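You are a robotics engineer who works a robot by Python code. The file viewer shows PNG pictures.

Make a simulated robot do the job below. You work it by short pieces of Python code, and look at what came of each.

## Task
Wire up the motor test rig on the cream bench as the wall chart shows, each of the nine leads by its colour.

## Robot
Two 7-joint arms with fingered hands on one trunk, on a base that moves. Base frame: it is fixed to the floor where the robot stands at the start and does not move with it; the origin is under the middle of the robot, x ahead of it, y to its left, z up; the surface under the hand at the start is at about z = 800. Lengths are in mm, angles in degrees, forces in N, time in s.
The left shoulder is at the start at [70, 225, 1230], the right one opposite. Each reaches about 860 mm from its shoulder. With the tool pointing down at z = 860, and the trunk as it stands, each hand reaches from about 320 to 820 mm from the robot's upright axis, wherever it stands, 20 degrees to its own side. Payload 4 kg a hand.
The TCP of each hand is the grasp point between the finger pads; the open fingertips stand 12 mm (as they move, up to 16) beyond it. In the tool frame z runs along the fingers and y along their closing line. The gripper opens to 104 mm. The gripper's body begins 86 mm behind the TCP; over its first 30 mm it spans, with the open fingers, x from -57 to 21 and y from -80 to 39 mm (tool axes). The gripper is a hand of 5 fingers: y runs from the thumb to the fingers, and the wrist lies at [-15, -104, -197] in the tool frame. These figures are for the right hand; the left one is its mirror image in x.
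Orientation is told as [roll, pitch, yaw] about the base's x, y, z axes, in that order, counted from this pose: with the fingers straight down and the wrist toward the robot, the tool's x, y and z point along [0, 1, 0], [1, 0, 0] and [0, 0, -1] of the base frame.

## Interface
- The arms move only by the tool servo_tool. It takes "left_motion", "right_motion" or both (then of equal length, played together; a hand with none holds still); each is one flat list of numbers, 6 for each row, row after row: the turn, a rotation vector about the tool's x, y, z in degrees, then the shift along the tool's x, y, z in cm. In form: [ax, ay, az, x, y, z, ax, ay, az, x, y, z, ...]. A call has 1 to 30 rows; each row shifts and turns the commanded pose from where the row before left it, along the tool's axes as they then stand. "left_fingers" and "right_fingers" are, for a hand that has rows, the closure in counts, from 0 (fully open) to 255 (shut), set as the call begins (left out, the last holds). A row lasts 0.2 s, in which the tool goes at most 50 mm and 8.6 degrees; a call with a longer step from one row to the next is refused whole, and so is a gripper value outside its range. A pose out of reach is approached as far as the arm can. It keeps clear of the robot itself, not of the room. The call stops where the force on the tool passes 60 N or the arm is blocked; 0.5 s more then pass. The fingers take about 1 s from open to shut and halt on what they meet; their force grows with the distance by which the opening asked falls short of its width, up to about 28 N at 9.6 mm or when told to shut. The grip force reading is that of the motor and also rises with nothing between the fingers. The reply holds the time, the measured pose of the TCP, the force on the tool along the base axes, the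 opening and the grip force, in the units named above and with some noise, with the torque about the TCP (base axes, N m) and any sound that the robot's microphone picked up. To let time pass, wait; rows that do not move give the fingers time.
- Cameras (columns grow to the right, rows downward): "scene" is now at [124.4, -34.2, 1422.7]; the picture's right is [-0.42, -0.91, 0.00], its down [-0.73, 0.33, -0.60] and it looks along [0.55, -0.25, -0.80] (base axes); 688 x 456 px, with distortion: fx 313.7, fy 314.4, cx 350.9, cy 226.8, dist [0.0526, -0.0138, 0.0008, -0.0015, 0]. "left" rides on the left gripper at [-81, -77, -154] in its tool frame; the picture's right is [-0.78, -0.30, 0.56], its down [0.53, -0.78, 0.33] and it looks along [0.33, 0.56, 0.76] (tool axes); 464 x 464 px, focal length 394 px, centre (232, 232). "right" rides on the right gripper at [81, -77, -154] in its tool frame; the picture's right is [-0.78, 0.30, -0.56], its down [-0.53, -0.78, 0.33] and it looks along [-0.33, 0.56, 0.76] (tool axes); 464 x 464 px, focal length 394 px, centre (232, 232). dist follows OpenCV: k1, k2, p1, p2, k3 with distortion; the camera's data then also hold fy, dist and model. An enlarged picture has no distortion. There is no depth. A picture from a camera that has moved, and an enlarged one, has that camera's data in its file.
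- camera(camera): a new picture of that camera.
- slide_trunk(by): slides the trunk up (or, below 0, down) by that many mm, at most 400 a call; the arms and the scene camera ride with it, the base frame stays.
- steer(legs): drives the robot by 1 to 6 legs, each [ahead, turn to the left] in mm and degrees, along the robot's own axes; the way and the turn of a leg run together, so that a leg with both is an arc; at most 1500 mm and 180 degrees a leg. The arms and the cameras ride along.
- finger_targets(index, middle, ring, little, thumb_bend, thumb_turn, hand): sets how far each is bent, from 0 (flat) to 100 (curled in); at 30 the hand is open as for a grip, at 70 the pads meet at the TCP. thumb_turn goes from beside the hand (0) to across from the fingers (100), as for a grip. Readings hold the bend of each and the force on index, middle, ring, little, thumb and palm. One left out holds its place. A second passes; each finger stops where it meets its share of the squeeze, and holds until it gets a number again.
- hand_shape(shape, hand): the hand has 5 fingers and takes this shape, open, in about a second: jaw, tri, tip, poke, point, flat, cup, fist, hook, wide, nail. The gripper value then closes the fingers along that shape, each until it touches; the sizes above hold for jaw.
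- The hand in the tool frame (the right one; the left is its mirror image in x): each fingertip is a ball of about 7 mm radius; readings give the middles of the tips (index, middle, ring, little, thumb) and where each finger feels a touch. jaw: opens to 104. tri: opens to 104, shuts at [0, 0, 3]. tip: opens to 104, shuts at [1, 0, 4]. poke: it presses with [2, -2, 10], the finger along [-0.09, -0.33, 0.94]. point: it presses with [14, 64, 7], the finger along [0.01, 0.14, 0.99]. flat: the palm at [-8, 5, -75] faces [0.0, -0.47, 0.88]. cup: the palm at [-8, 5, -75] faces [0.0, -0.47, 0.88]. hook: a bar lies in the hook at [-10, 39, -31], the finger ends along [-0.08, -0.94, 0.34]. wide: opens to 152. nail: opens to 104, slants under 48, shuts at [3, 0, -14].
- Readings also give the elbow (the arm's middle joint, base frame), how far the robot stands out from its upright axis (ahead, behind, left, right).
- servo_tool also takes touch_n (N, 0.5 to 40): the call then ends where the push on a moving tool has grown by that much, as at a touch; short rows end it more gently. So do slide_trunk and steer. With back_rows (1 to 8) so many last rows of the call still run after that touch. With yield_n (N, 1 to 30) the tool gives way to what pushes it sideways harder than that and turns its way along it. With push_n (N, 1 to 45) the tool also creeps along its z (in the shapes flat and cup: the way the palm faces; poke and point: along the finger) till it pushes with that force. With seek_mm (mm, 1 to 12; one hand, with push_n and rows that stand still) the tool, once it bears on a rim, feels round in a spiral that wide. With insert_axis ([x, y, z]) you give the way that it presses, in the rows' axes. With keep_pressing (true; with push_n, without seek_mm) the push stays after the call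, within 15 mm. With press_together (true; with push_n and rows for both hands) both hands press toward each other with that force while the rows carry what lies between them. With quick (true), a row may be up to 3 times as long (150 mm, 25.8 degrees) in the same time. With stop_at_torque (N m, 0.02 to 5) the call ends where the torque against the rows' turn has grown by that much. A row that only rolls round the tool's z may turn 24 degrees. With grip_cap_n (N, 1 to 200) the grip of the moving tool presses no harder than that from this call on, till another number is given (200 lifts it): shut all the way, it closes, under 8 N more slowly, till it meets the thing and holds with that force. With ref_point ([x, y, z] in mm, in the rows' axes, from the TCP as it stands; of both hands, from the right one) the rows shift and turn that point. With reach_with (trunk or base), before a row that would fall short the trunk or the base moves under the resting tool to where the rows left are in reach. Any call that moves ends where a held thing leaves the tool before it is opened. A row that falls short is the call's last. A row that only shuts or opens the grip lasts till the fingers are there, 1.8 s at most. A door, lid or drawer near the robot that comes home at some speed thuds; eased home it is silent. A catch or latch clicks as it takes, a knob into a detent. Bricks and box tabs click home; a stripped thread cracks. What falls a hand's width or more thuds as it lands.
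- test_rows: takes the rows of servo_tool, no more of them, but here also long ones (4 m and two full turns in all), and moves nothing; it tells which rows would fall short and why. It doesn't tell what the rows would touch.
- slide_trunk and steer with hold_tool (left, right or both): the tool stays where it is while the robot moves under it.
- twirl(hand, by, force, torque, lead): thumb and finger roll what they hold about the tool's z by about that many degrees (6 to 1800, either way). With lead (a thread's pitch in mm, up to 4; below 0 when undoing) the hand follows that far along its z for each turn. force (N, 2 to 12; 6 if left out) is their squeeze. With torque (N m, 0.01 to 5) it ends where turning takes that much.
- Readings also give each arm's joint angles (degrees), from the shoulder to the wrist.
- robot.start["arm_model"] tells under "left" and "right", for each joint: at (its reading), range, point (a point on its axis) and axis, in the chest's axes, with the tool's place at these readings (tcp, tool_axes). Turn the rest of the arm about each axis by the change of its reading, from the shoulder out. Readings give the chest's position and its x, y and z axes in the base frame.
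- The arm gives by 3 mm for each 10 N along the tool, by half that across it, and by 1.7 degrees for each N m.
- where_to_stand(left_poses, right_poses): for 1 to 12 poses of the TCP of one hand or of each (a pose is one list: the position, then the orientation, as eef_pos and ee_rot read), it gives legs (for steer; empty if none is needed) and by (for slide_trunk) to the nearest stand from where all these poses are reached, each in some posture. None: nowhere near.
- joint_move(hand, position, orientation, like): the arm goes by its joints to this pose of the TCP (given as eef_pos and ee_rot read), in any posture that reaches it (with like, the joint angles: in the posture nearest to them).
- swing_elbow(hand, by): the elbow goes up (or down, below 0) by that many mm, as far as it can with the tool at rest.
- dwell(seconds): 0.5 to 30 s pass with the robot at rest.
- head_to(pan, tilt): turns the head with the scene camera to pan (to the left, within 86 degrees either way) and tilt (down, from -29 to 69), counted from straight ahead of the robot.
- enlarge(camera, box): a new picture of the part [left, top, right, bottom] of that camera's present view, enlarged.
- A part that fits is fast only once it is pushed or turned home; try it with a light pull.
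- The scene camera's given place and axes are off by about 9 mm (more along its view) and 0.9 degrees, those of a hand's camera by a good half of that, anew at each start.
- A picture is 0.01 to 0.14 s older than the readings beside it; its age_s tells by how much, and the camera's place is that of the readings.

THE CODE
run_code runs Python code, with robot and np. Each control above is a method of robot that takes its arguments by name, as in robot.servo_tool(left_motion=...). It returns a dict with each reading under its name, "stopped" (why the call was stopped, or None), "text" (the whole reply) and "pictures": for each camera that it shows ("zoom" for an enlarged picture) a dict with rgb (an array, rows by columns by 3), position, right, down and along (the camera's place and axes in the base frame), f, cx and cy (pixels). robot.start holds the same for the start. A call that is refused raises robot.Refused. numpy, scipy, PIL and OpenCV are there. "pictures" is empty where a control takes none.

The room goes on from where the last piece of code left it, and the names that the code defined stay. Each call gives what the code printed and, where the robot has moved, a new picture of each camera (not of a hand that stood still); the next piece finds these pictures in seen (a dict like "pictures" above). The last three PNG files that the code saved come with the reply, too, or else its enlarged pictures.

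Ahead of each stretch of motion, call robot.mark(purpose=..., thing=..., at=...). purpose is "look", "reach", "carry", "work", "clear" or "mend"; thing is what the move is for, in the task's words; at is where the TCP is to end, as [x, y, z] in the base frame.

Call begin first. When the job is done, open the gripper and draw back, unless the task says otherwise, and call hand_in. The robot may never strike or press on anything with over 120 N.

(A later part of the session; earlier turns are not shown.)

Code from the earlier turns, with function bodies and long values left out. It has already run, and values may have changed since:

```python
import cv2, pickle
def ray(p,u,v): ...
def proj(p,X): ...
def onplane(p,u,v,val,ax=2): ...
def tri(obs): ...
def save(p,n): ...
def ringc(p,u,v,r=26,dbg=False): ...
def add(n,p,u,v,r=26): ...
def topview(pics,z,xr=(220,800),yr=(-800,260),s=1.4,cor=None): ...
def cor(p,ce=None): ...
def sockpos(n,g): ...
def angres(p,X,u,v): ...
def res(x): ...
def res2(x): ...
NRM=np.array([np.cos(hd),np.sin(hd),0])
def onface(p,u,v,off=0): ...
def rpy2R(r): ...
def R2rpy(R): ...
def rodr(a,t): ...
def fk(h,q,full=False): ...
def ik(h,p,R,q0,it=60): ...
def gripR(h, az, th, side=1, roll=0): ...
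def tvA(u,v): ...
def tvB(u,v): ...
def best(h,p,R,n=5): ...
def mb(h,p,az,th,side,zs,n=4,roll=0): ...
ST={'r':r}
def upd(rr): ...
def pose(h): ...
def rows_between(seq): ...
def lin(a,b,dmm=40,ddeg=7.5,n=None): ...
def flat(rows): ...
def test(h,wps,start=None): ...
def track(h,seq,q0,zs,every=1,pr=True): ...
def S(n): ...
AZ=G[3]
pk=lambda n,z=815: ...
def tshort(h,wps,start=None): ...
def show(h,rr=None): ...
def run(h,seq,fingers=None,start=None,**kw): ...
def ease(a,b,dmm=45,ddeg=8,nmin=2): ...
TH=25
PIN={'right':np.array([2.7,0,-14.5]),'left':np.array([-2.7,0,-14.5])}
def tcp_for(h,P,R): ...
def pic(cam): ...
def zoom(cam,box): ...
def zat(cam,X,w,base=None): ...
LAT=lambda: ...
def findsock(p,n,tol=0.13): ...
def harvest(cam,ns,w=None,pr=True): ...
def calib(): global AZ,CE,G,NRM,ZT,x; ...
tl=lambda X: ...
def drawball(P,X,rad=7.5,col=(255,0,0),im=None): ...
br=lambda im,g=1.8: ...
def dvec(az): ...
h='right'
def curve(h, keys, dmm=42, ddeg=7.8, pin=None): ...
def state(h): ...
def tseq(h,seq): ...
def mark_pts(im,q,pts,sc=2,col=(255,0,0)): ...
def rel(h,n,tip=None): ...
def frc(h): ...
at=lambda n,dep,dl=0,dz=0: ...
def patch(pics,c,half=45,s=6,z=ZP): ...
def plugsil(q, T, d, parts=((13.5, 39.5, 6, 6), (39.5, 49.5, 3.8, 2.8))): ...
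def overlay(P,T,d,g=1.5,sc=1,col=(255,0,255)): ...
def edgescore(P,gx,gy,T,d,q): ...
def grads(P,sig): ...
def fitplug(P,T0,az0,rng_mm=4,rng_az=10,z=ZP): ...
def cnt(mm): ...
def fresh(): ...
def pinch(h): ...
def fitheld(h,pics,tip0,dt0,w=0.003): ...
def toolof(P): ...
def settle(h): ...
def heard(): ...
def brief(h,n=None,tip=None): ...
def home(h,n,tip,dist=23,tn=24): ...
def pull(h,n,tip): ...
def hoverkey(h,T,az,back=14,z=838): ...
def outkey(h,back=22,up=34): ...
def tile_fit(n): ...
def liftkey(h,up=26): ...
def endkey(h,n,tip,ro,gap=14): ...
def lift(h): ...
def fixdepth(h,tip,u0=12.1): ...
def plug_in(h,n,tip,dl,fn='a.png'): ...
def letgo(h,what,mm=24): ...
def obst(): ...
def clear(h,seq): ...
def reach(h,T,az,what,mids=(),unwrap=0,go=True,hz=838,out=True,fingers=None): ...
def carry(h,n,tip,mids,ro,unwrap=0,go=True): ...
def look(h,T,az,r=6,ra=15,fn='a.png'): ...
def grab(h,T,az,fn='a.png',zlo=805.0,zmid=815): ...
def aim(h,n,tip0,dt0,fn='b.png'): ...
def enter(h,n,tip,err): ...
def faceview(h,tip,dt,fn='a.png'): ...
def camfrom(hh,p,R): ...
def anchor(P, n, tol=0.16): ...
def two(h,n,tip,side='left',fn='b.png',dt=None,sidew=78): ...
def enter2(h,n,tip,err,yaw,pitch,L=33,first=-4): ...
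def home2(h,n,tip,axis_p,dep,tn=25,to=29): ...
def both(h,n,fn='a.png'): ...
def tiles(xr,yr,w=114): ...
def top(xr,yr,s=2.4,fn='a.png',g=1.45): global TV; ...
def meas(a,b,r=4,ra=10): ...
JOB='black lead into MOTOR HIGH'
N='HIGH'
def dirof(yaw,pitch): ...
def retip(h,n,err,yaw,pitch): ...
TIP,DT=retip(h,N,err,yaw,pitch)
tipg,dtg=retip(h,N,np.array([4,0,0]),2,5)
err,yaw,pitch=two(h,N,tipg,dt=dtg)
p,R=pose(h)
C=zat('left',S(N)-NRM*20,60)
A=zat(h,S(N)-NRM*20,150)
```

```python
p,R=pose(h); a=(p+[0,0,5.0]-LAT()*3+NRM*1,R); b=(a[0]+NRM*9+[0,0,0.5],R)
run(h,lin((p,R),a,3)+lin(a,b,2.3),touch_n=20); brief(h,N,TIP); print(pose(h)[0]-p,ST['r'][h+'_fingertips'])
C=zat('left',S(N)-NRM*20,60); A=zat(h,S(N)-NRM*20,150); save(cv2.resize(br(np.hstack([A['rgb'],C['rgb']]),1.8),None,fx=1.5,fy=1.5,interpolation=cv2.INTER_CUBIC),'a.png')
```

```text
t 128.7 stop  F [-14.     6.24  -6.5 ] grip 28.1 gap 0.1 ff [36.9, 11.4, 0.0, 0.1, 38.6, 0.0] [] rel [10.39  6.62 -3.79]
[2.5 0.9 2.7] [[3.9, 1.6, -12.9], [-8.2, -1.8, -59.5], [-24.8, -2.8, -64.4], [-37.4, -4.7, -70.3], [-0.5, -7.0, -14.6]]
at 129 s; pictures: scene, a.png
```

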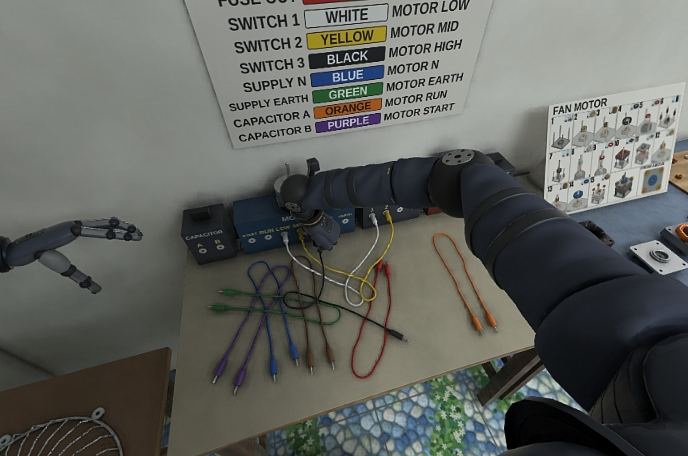

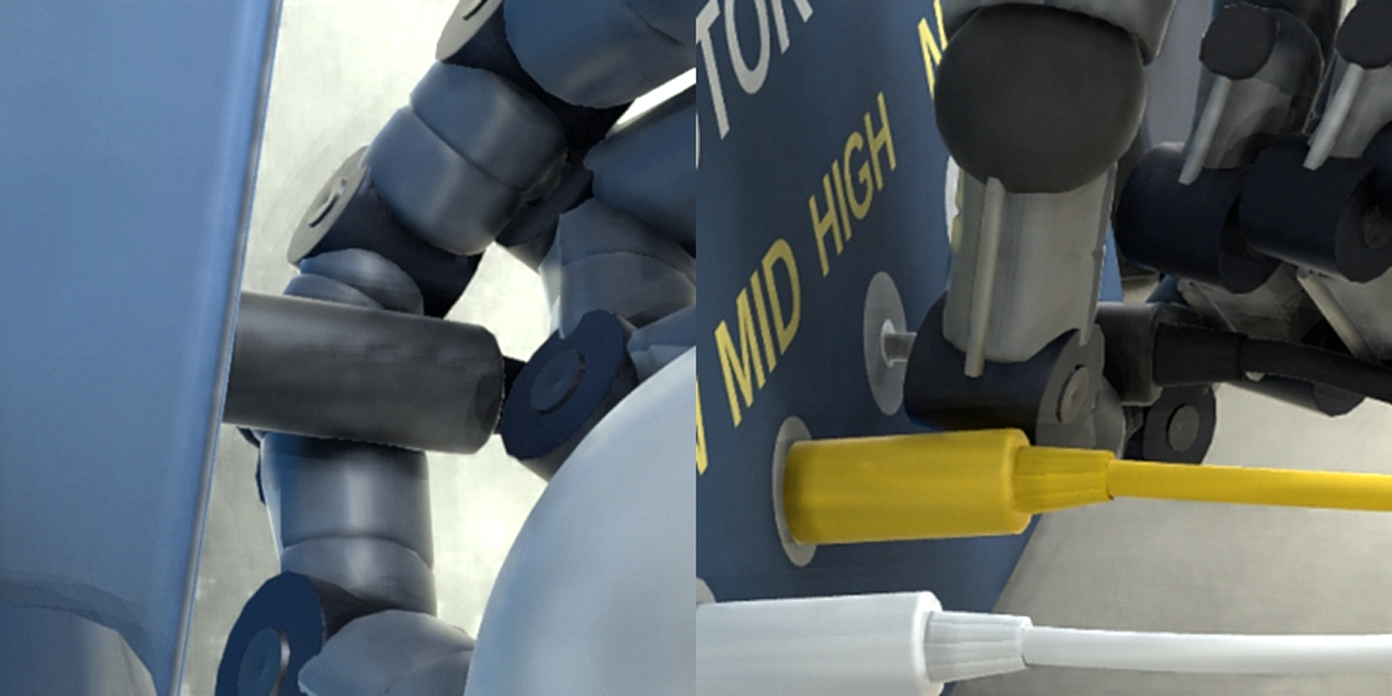

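```python
p,R=pose(h); print('pinch rel',rel(h,N,PIN[h]))
robot.mark(purpose='mend',thing='black plug slipped in the pinch: grip behind its shoulder',at=(p-NRM*18+[0,0,10]).round(1).tolist())
up=R@np.array([np.sin(np.radians(TH)),0,-np.cos(np.radians(TH))])
run(h,[(p-NRM*6+up*5+LAT()*2,R)],fingers=cnt(19)); brief(h,N,PIN[h]); print(ST['r'][h+'_fingertips'])
C=zat('left',S(N)-NRM*20,60); A=zat(h,S(N)-NRM*20,150); save(cv2.resize(br(np.hstack([A['rgb'],C['rgb']]),1.8),None,fx=1.5,fy=1.5,interpolation=cv2.INTER_CUBIC),'a.png')
```

```text
pinch rel [-19.62   6.49  -7.92]
t 130.1 stop  F [-1.33 -0.66  0.8 ] grip 0.0 gap 20.3 ff [0.0, 2.7, 0.1, 0.0, 0.0, 0.0] [] rel [-19.37   0.14   0.26]
[[3.5, 16.9, -12.5], [-8.7, -3.5, -48.3], [-24.8, -6.9, -56.0], [-36.3, -8.7, -61.6], [2.6, -17.5, -15.5]]
at 130 s; pictures: scene, right, a.png
```

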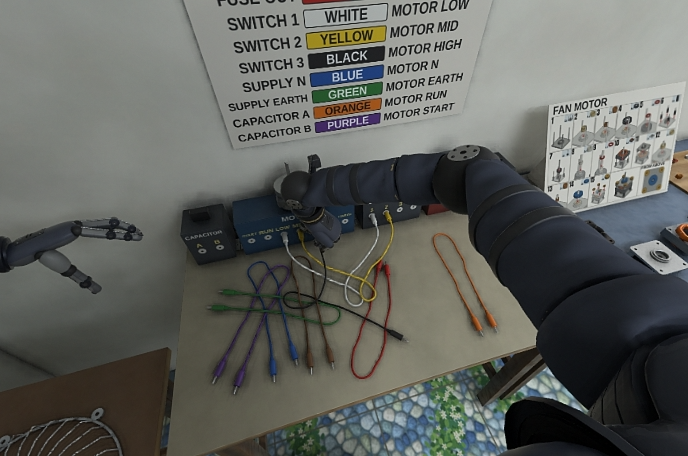

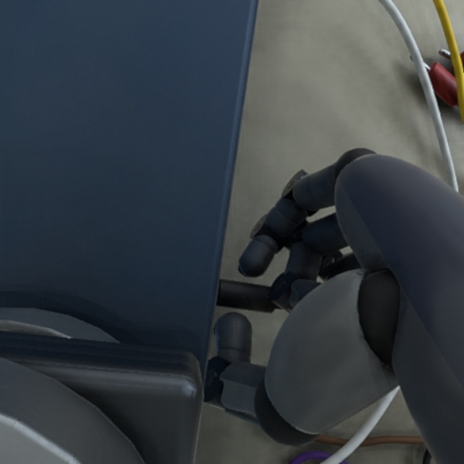

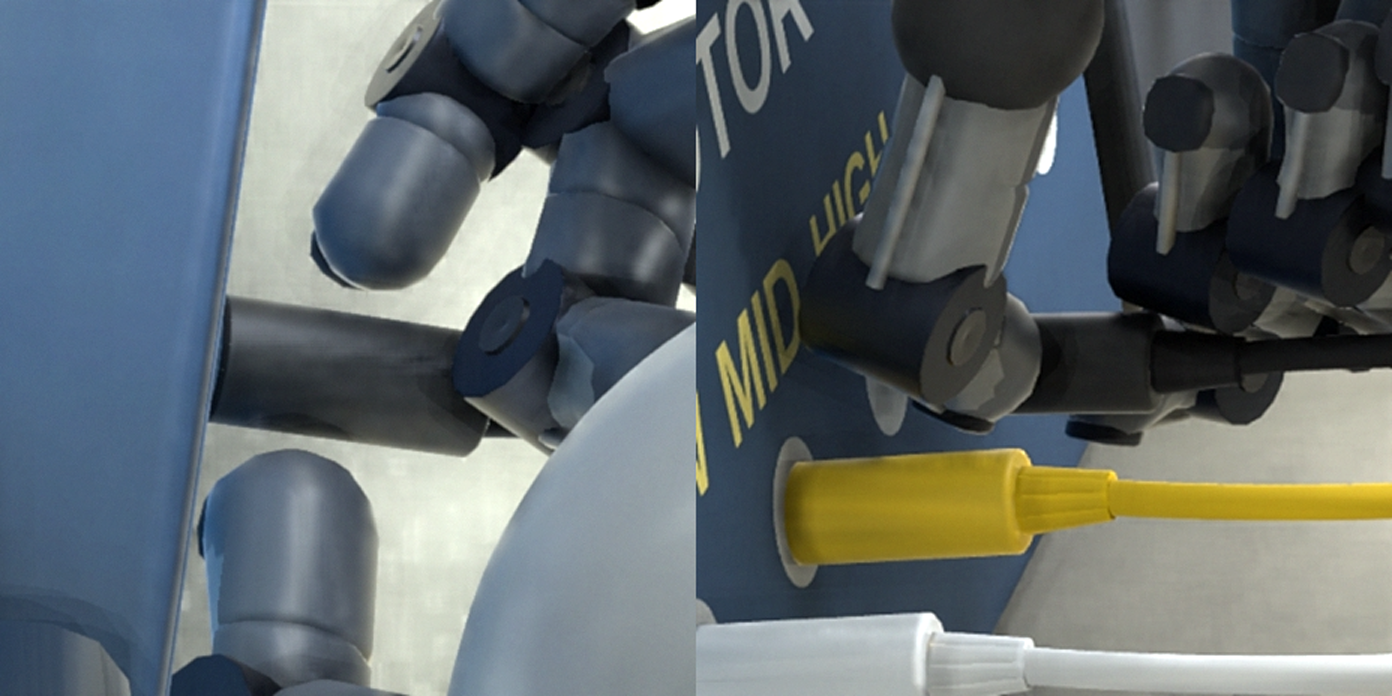

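```python
def behind(h,n,sh,ro=25,dl=-1.2,dz=1.3):
    # sh: the shoulder's distance from the face
    p,R=pose(h); Rg=gripR(h,AZ,TH,1,ro); P=S(n)-NRM*(sh+6.5)+LAT()*dl+[0,0,dz]; b=tcp_for(h,P,Rg)
    seq=lin((p,R),b,7,5); seq=[(q+np.array([0,0,2.0])*(i<len(seq)-1),Rq) for i,(q,Rq) in enumerate(seq)]
    run(h,seq); brief(h,n,PIN[h]); return b
b=behind(h,N,33.5)
C=zat('left',S(N)-NRM*25,60); A=zat(h,S(N)-NRM*25,150); save(cv2.resize(br(np.hstack([A['rgb'],C['rgb']]),1.8),None,fx=1.5,fy=1.5,interpolation=cv2.INTER_CUBIC),'a.png')
```

```text
t 132.2 stop  F [-0.02  0.2  -0.5 ] grip 0.0 gap 18.8 ff [0.0, 0.1, 0.1, 0.0, 0.1, 0.0] [] rel [-37.7   -0.31   1.95]
at 132 s; pictures: scene, right, a.png
```

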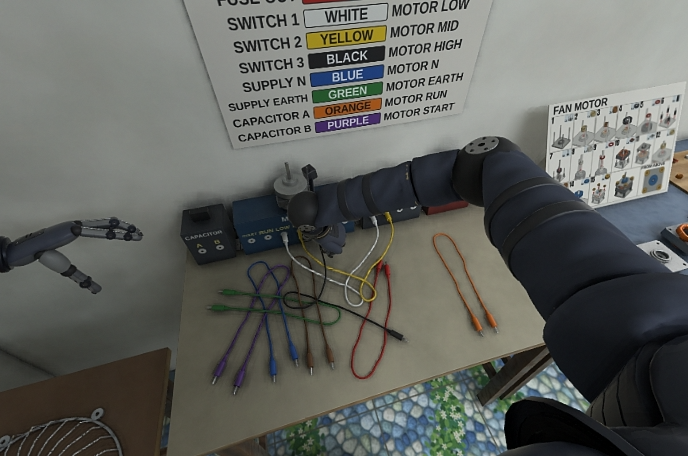

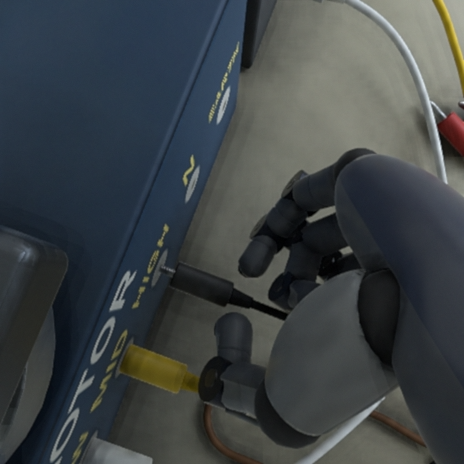

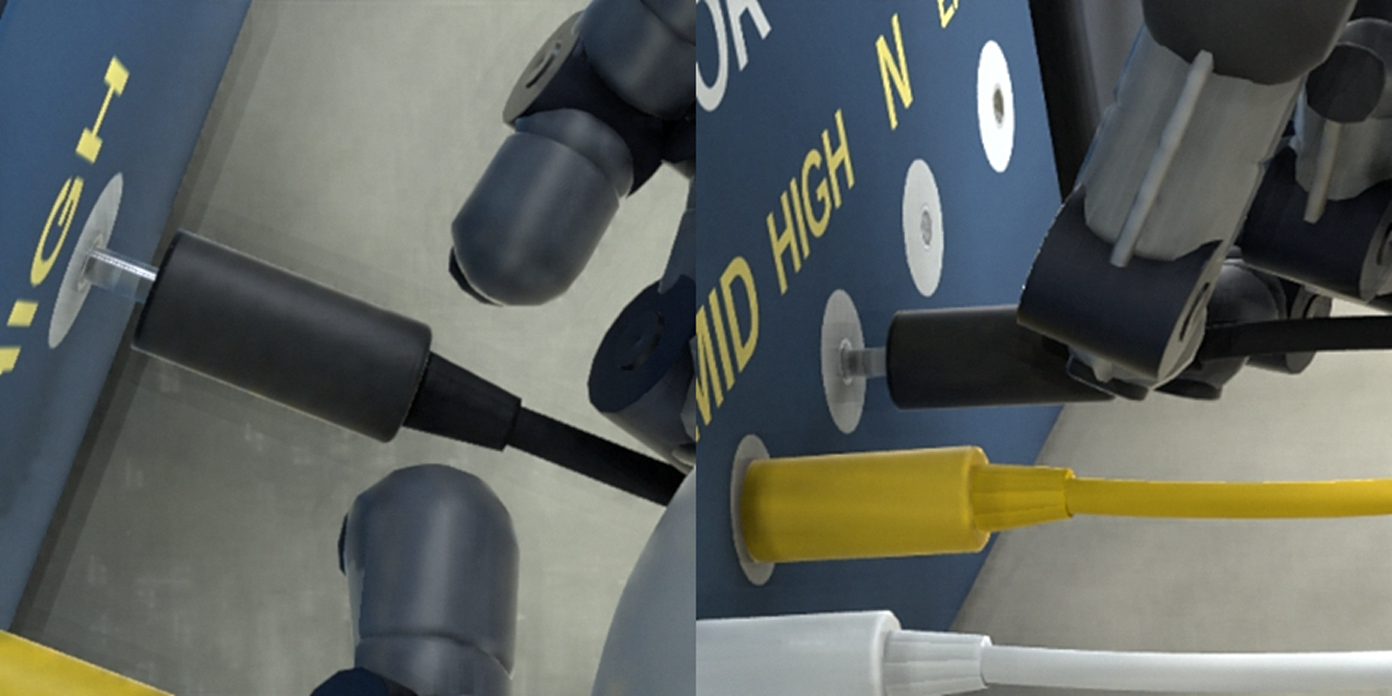

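```python
def shove(h,n,gap):
    p,R=pose(h); robot.mark(purpose='work',thing=JOB,at=(p+NRM*gap).round(1).tolist())
    run(h,[(p,R),(p,R)],fingers=255,grip_cap_n=200)
    p,R=pose(h); run(h,lin((p,R),(p+NRM*(gap+17)+[0,0,1],R),3),touch_n=36); brief(h,n,PIN[h])
    ok=any('snap' in l for l in heard())
    if ok: pull(h,n,PIN[h])
    return ok
ok=shove(h,N,6.3); both(h,N)
```

```text
t 136.2 stop  F [-28.19  -0.82  -1.2 ] grip 27.5 gap 1.3 ff [36.5, 0.1, 0.0, 0.0, 22.5, 0.0] ['heard: snap'] rel [-29.2   -0.1   -0.01]
t 137.8 stop  F [-0.47  1.46 -0.7 ] grip 28.2 gap 0.1 ff [24.6, 0.0, 0.0, 0.1, 21.8, 0.0] [] rel [-31.47   1.61   0.25]
at 138 s; pictures: scene, right, a.png
```

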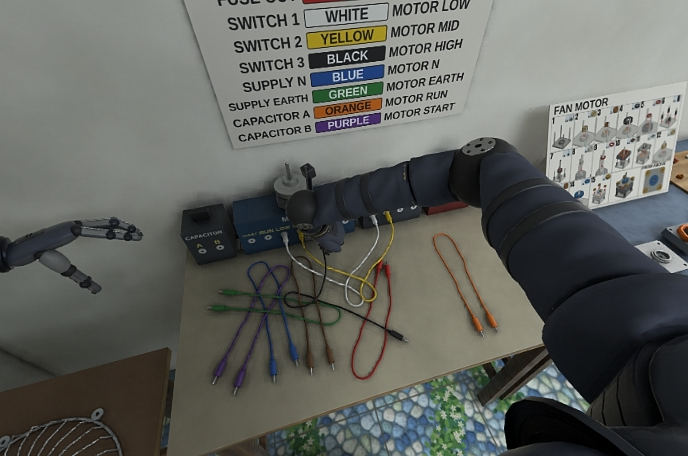

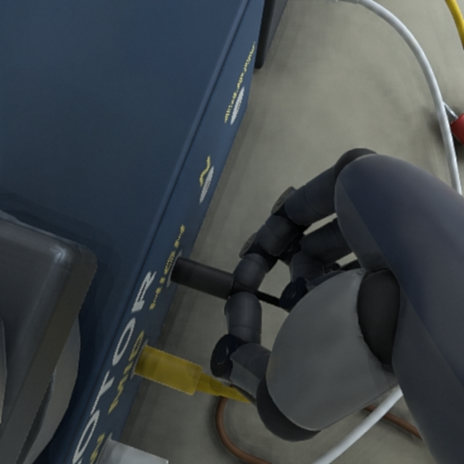

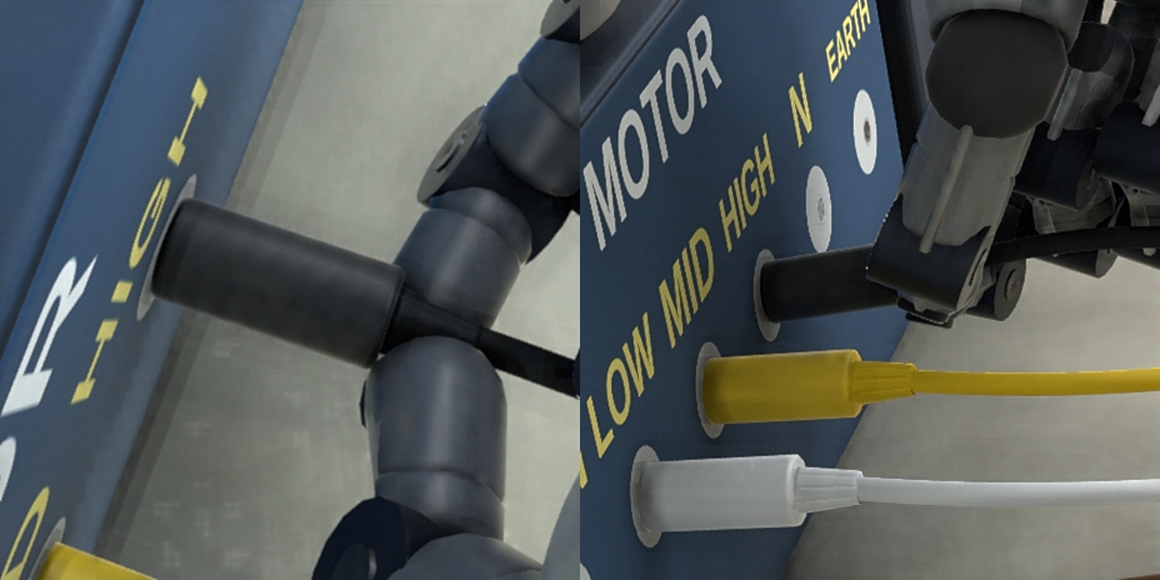

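```python
p,R=pose(h); run(h,[(p-NRM*3.5,R),(p-NRM*3.5,R)]); brief(h,N,PIN[h])
tl_=top((260,680),(-480,60),2.5)
```

```text
t 138.3 stop  F [1.68 2.91 0.4 ] grip 28.4 gap 0.0 ff [22.2, 0.0, 0.1, 0.0, 20.0, 0.0] [] rel [-32.     0.95   1.95]
at 138 s; pictures: scene, a.png
```

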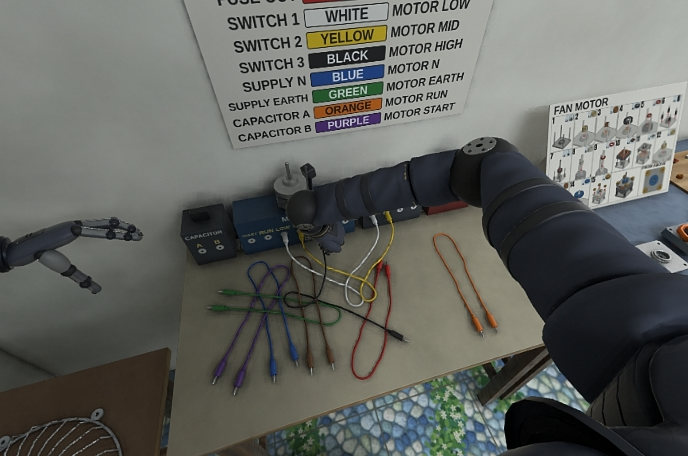

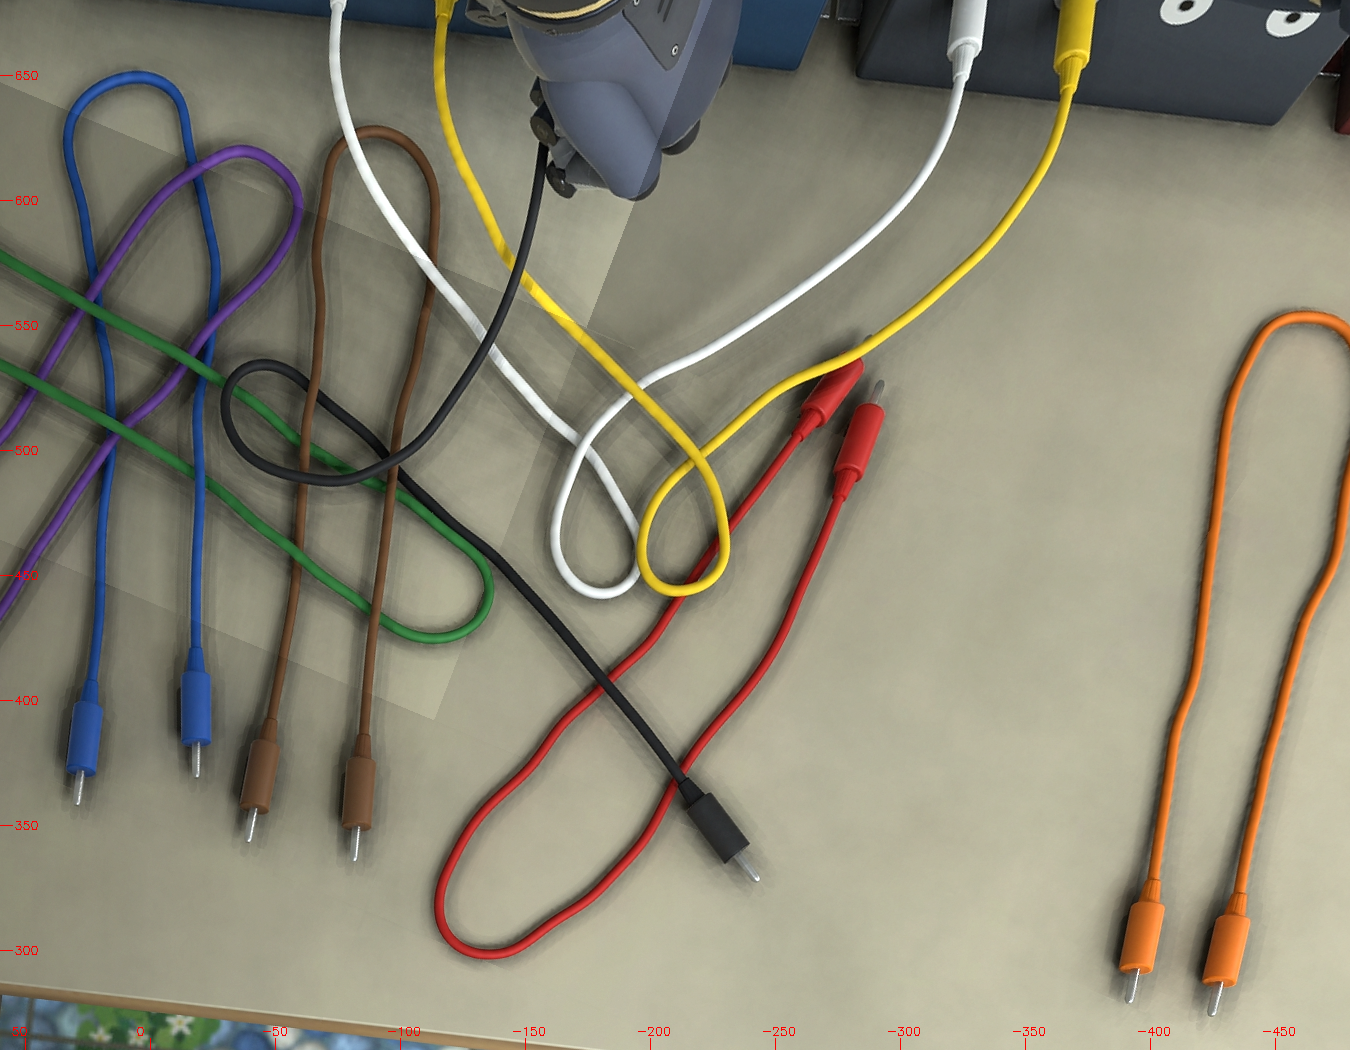

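```python
K2=meas((759,880),(686,782)); T,az=K2[0],K2[1]
letgo(h,'black lead in MOTOR HIGH')
if reach(h,T,az,'black lead, second plug',[(np.array([500,-200,900]),-60,TH,20)]):
    T,az=look(h,T,az)
    save(br(zat('left',S('HIGH')-NRM*20,78)['rgb'],1.5),'b.png')
```

```text
[ 327.14 -242.33  805.8 ] -142.7
test ok 22 {}
t 144.5 stop  F [-0.13 -0.62 -0.5 ] grip 0.0 gap 25.7 ff [0.1, 0.1, 0.1, 0.1, 0.2, 0.0] [] rel 
plug [ 328.26 -243.75  805.8 ] -143.1 moved [ 1.12 -1.42] -0.4
at 144 s; pictures: scene, right, a.png, b.png
```

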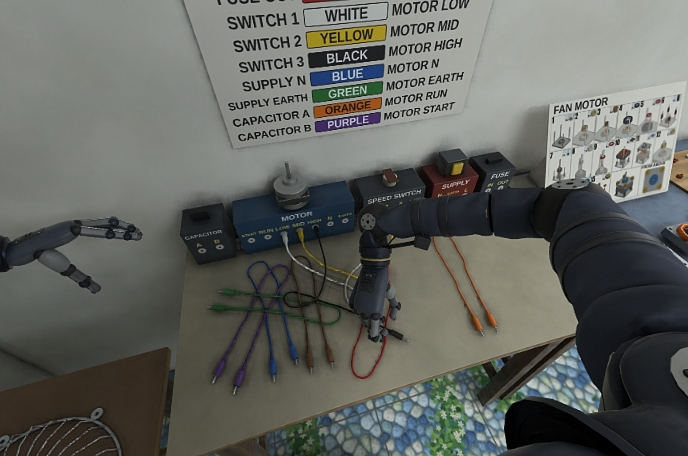

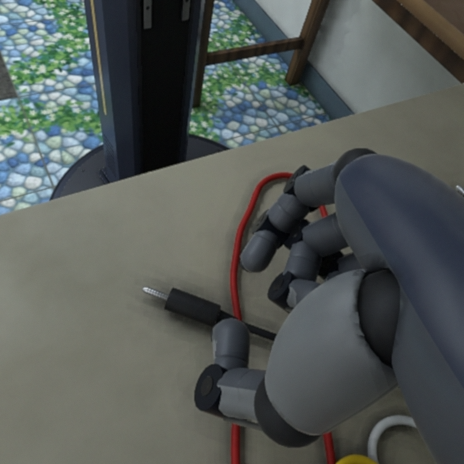

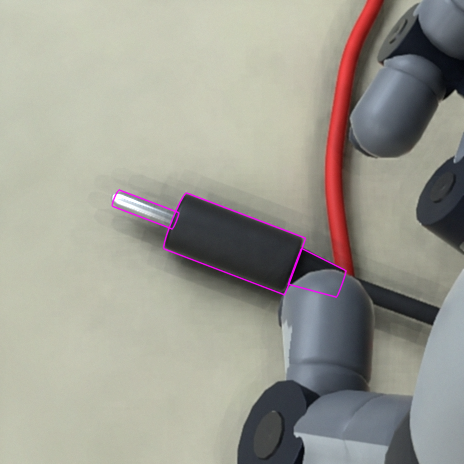

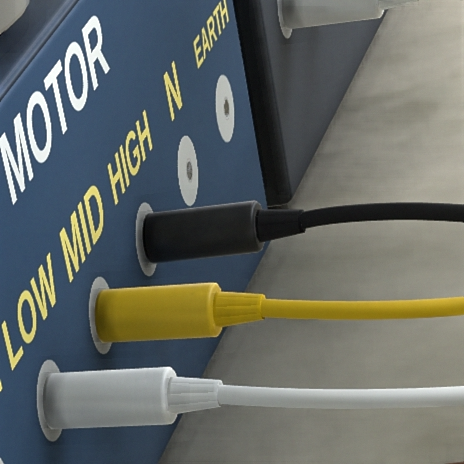

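```python
GR=30; TIP,DT=grab(h,T,az); GR=32
JOB='black lead into SWITCH 3'; N='s3'
def sits(h):
    ft=np.array(ST['r'][h+'_fingertips']); tc=ST['r'].get(h+'_touch'); print('tips',ft[0],ft[4],'touch',tc)
    if not tc or tc[0] is None or tc[4] is None: return False
    return ST['r'][h+'_finger_gap']>2.5 and (tc[0][2]+tc[4][2])/2>(ft[0,2]+ft[4,2])/2+0.3
sits(h)
if ST['r'][h+'_finger_gap']>4.5:
    robot.mark(purpose='carry',thing=JOB,at=(S(N)-NRM*10-[0,0,12]).round(1).tolist()); lift(h)
    if sits(h) and carry(h,N,TIP,[(np.array([420,-255,872]),-95,TH,12),(np.array([530,-330,872]),-35,TH,24)],25):
        sits(h); err,yaw,pitch=two(h,N,TIP)
```

```text
t 146.9 stop stopped in row 4 (right hand): the force on the tool changed F [-0.86  0.5   0.3 ] grip 0.1 gap 25.7 ff [0.1, 0.0, 0.1, 0.1, 0.5, 0.0] [] rel 
pinch at [ 353.39 -224.56  807.84] want [ 352.26 -225.75  805.8 ]
t 149.1 stop  F [-0.31 -0.84  2.9 ] grip 4.8 gap 6.6 ff [5.7, 0.0, 0.0, 0.0, 6.8, 0.0] [] rel 
tip in hand [29.81 -5.83 -1.43] [ 0.9  -0.08  0.42] u 13.9
tips [  4.2   8.7 -14. ] [  2.4 -13.4 -14.6] touch [[2.4, 4.4, -12.4], None, None, None, [2.6, -8.1, -12.5]]
t 150.1 stop  F [-0.58 -0.17  0.4 ] grip 12.7 gap 4.8 ff [12.5, 0.1, 0.0, 0.0, 12.1, 0.0] [] rel 
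tips [  4.3   8.4 -14.3] [  3.4 -12.3 -14.9] touch [[2.6, 4.3, -12.5], None, None, None, [2.9, -7.1, -13.2]]
test ok 20 {} home {'knuckle': 10, 'thumb': 14}
t 154.8 stop  F [-0.76  0.52 -0.9 ] grip 12.9 gap 4.2 ff [17.9, 0.0, 0.0, 0.0, 17.2, 0.0] [] rel [-13.13  -0.36   2.01]
tips [  3.9   8.2 -12.6] [  4.5 -11.6 -14.7] touch [[3.7, 3.8, -11.1], None, None, None, [4.9, -8.0, -12.0]]
tip err [-13.06  -7.87   1.18] yaw -9.7 pitch 10.1 shift [ 0.95 -2.43 -6.  ]
at 155 s; pictures: scene, right, a.png, b.png
```

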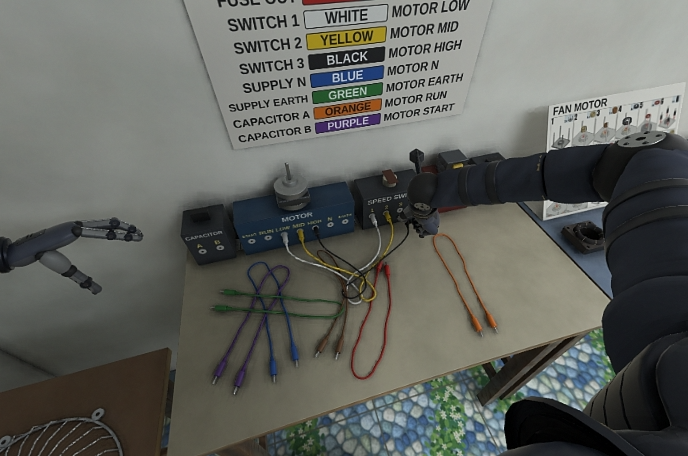

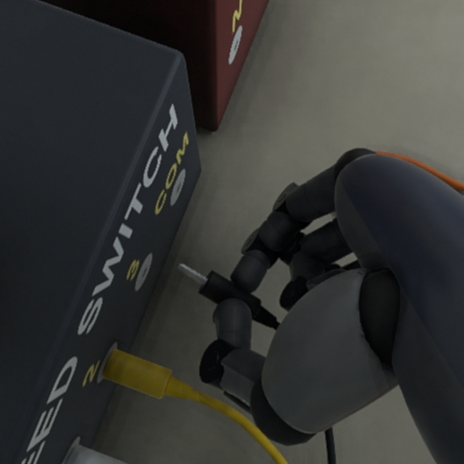

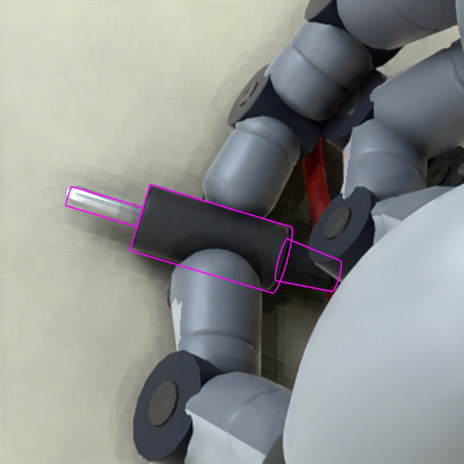

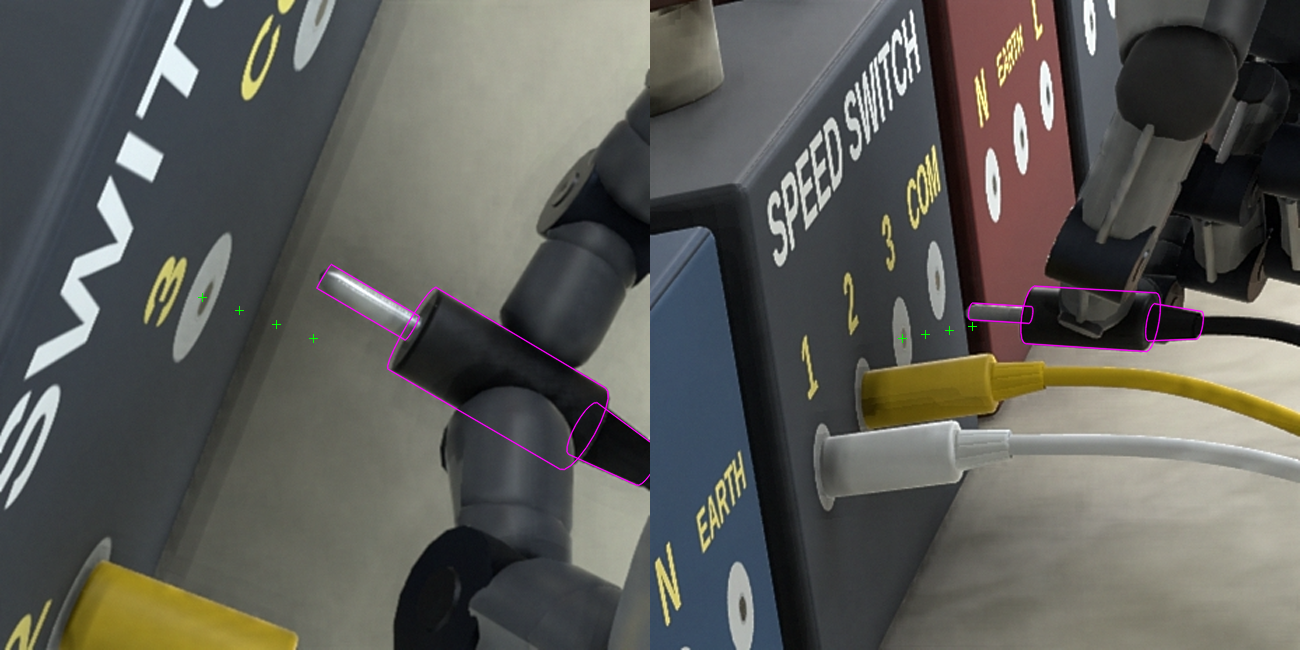

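```python
def align(h,n,err,yaw,pitch,gap=7,need=4,fy=0.8,fp=0.8):
    tip,dt=retip(h,n,err,yaw,pitch); p,R=pose(h)
    for k in (1,0.8,0.6,0.4,0.2,0):
        R2=rodr(LAT(),np.radians(pitch*fp*k))@rodr(np.array([0,0,1.]),np.radians(-yaw*fy*k))@R
        tg=(S(n)-NRM*gap-R2@tip,R2); cl=clear(h,[(tg[0]+NRM*(gap+17),R2)])
        if min(list(cl.values())+[25])>=need: break
    d2=R2@dt; t=tshort(h,[tg,(tg[0]+NRM*(gap+27),R2)]); print('k',k,'left',np.degrees([d2@LAT(),d2[2]]),cl,t)
    if t!='ok': return None
    run(h,lin((p,R),tg,6,4)); brief(h,n,tip); return tip,dt
TIP,DT=align(h,N,err,yaw,pitch)
err,yaw,pitch=two(h,N,TIP,dt=DT)
```

```text
k 1 left [-1.91  1.89] {'knuckle': 4, 'backhand': 21, 'thumb': 10} ok
t 157.6 stop  F [-0.86  0.5  -0.5 ] grip 12.5 gap 4.2 ff [12.8, 0.0, 0.1, 0.0, 11.5, 0.1] [] rel [-7.58  1.36  1.33]
  no ring in right
tip err [-8.29  0.49  0.15] yaw -3.7 pitch 3.5 shift [-0.62  0.03 -2.07]
at 158 s; pictures: scene, right, b.png
```

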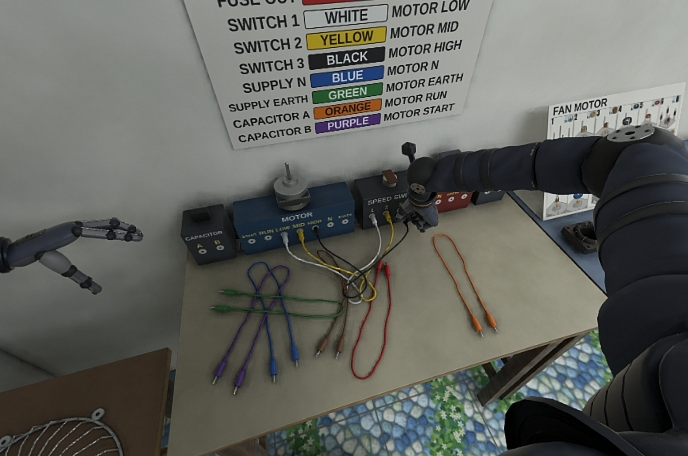

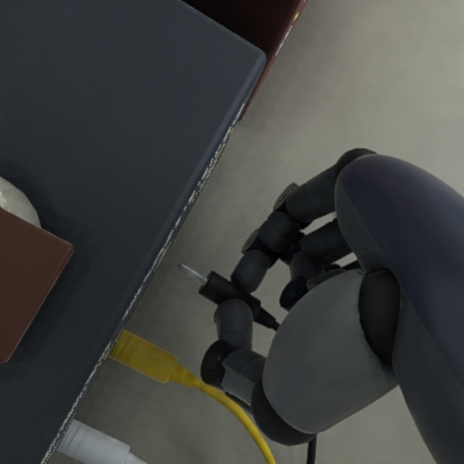

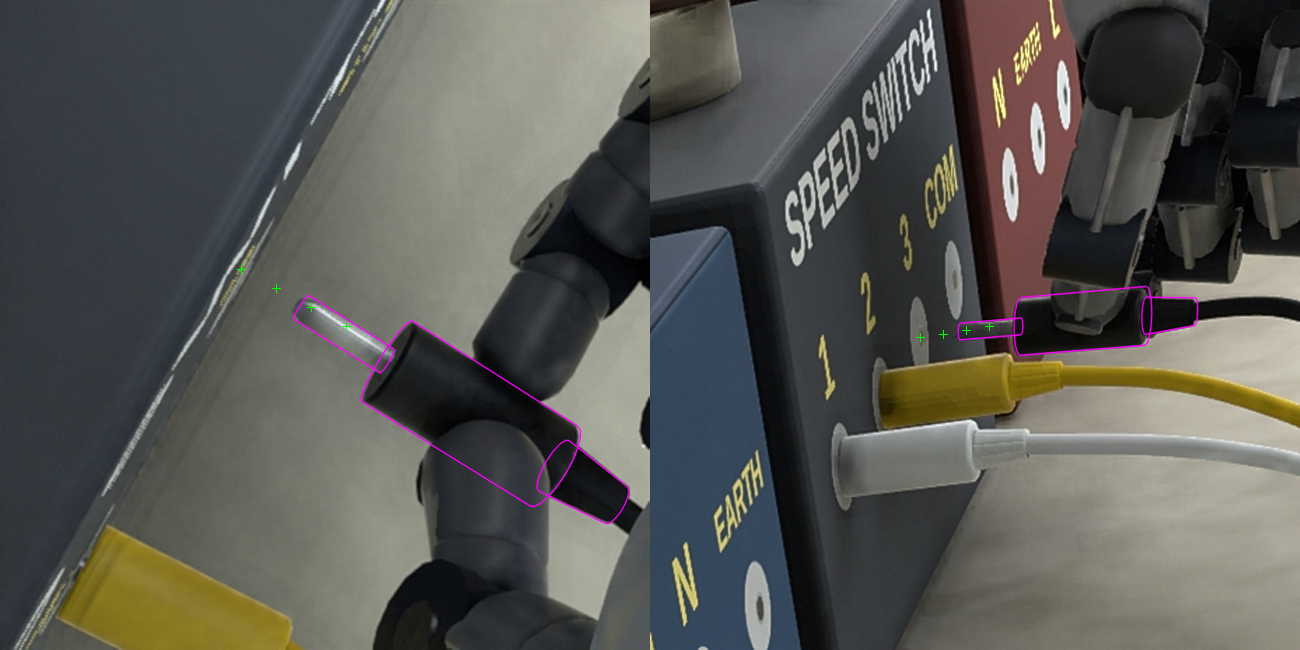

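```python
err=np.array([err[0],0.4,0.3])
dep,axp=enter2(h,N,TIP,err,yaw,pitch,L=30); sits(h)
if dep>2.5:
    ok=home2(h,N,TIP,axp,dep,to=28)
    if ok: pull(h,N,TIP)
both(h,N)
```

```text
t 161.3 stop stopped in row 10 (right hand): the force on the tool change F [-1.07 -0.32 -0.1 ] grip 28.2 gap 4.0 ff [23.0, 0.0, 0.1, 0.1, 23.8, 0.1] [] rel [ 5.4  -1.18  0.74]
  depth 4.8
tips [  3.8   8.2 -14.6] [  2.6 -13.3 -14.9] touch [[-0.4, 2.9, -9.2], None, None, None, [-0.5, -8.4, -8.7]]
t 163.2 stop  F [-20.25  -0.71   2.5 ] grip 28.0 gap 4.5 ff [27.0, 0.1, 0.1, 0.1, 29.8, 0.1] ['heard: snap'] rel [20.28 -2.22  2.33]
t 164.3 stop  F [ 0.63 -1.94 -1.6 ] grip 28.0 gap 4.2 ff [26.0, 0.1, 0.0, 0.0, 25.5, 0.0] [] rel [19.76 -1.73  2.86]
at 164 s; pictures: scene, right, a.png
```

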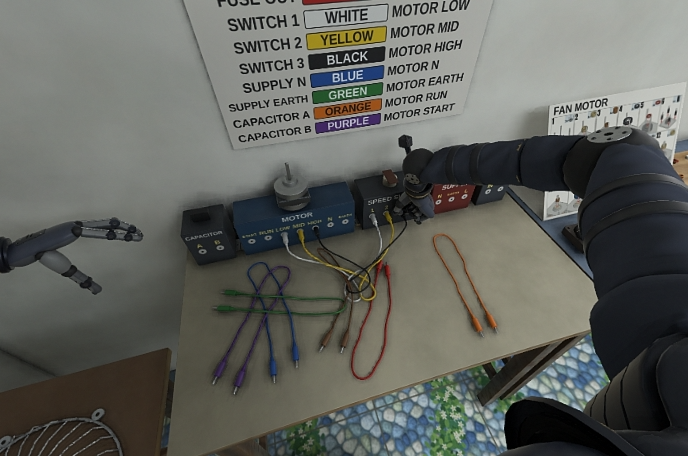

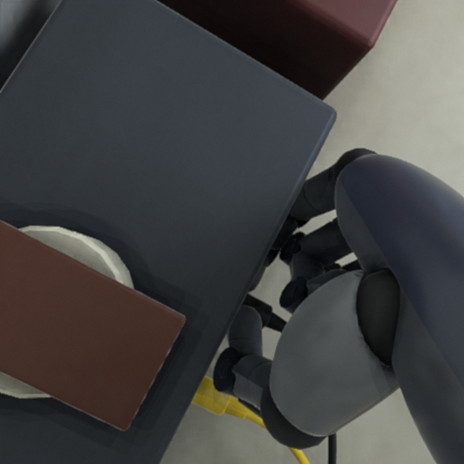

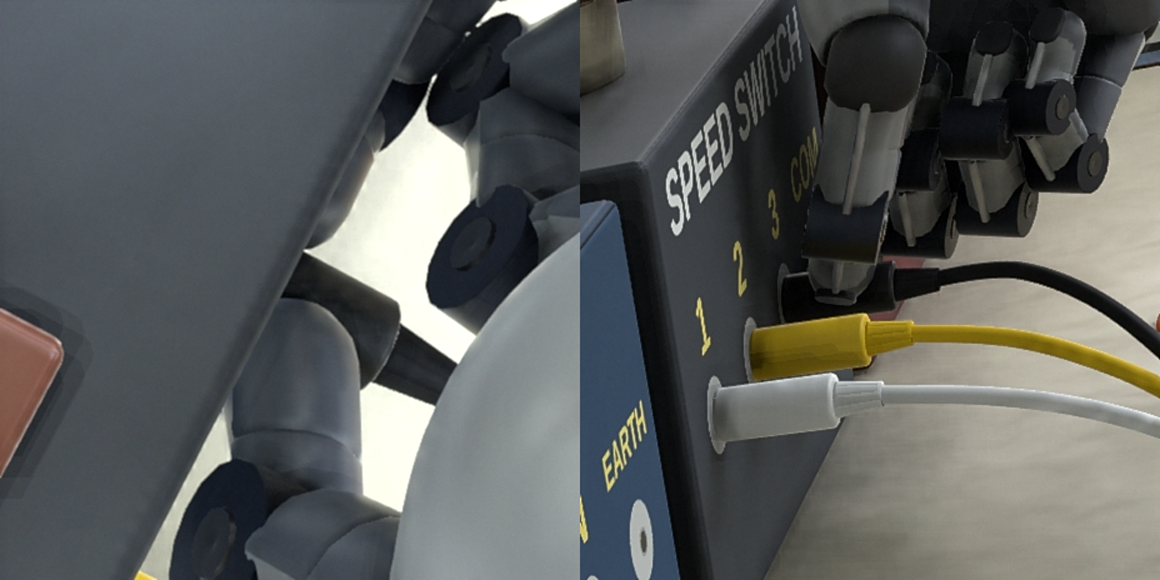

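```python
def pull(h,n,tip):
    p,R=pose(h); f=frc(h)[0]; back=max(0,-f)*0.5+5.0
    run(h,lin((p,R),(p-NRM*back,R),5)+[(p-NRM*back,R)]); brief(h,n,tip)
p,R=pose(h); run(h,[(p-NRM*3.5,R),(p-NRM*3.5,R)]); brief(h,N,PIN[h])
tl_=top((260,680),(-480,150),2.2)
```

```text
t 164.8 stop  F [ 5.47 -3.8  -1.  ] grip 28.2 gap 3.8 ff [26.2, 0.0, 0.0, 0.0, 24.7, 0.0] [] rel [-13.07  -1.53   5.08]
at 165 s; pictures: scene, a.png
```

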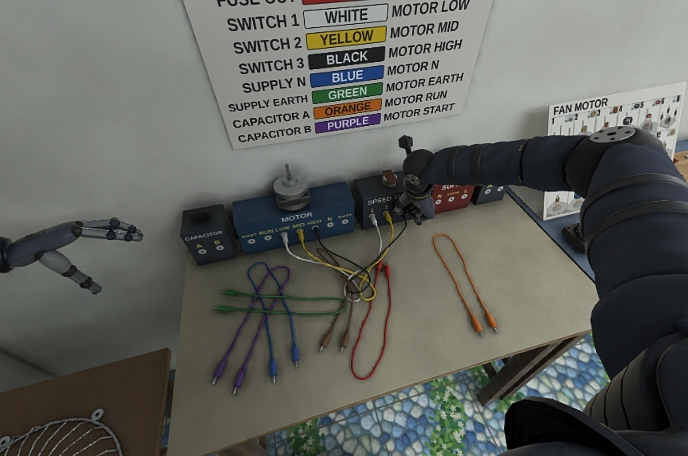

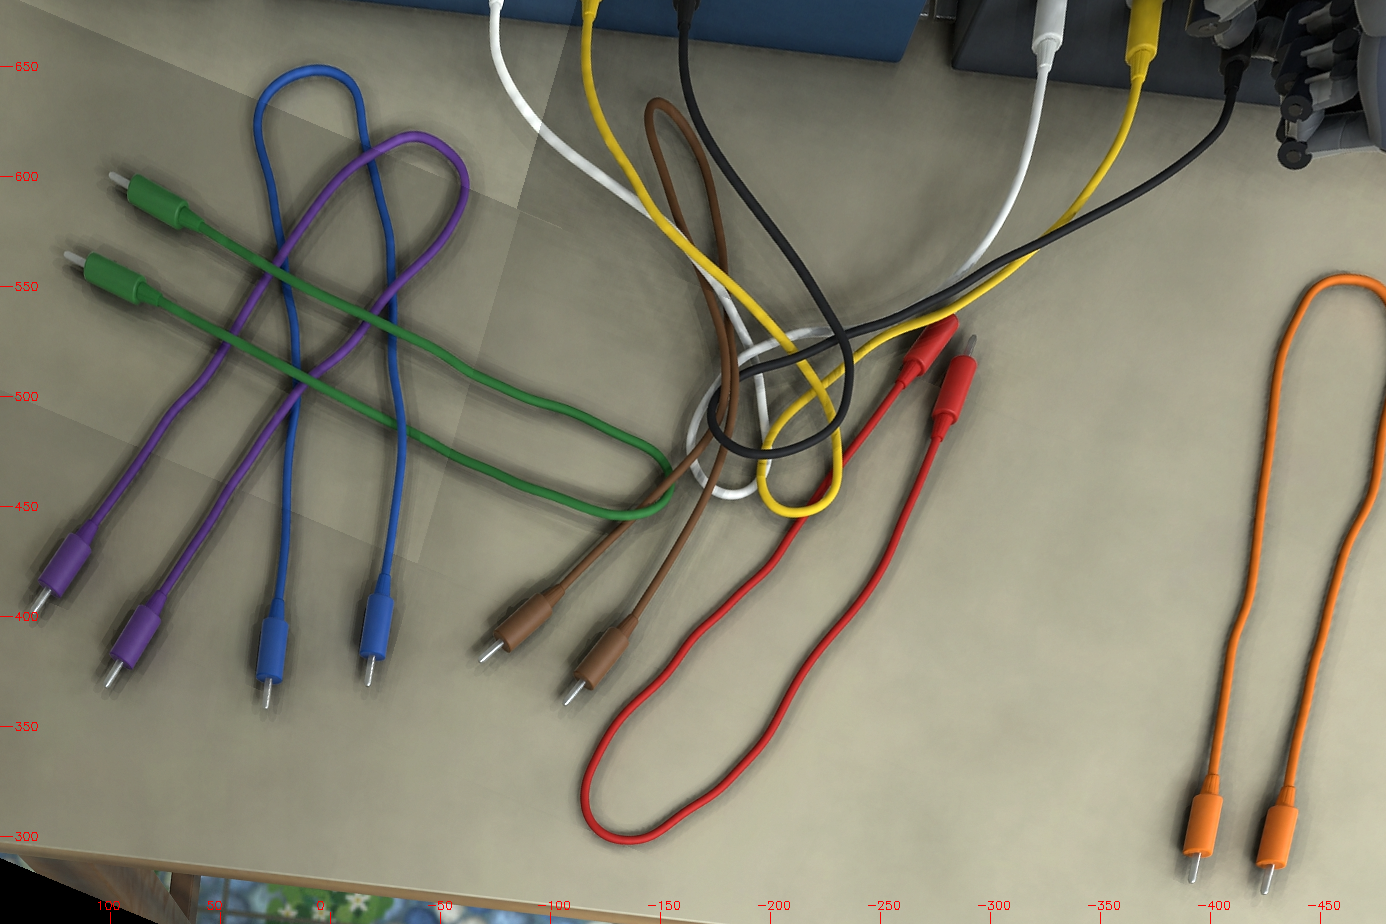

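```python
tipn=np.array([30,-2.5,0.5])
for ro,th in ((-5,25),(-10,25),(-15,25),(-12,30)):
    R_=gripR(h,AZ,th,1,ro); w=[(pose(h)[0]-NRM*60+[0,0,30],pose(h)[1]),(S('IN')-NRM*90-R_@PIN[h],R_),(S('IN')-NRM*12-R_@PIN[h],R_)]
    print(ro,th,tshort(h,w),clear(h,w[2:]))
for n in ('sN','sL','OUT'):
    R_=gripR(h,AZ,TH,1,25); w=[(pose(h)[0]-NRM*60+[0,0,30],pose(h)[1]),(S(n)-NRM*90-R_@PIN[h],R_),(S(n)-NRM*2-R_@PIN[h],R_)]; print(n,tshort(h,w),clear(h,[(S(n)-NRM*12-R_@PIN[h],R_)]))
tl_=top((410,570),(-350,-190),6,'b.png')
R2_=meas((int((-190+292)*6),int((570-527)*6)),(int((-190+277)*6),int((570-479)*6)),6,15)
save(np.hstack([R2_[2][:452],br(zat('left',[500,-280,806],78)['rgb'],1.5)[:452]]),'a.png')
```

```text
-5 25 ok {'camera': 12, 'knuckle': 12, 'thumb': 15}
-10 25 ok {'camera': 3, 'knuckle': 12, 'thumb': 15}
-15 25 ok {'camera': -5, 'knuckle': 12, 'thumb': 15}
-12 30 ok {'camera': 8, 'knuckle': 14, 'thumb': 19}
sN ok {'knuckle': 12, 'thumb': 15}
sL ok {'knuckle': 12, 'thumb': 15}
OUT row 3: the arm is stretched; short by 12.0 mm and 0.0 {'knuckle': 24, 'thumb': 15}
[ 525.9  -291.73  805.8 ] -20.1
at 165 s; pictures: scene, b.png, a.png
```

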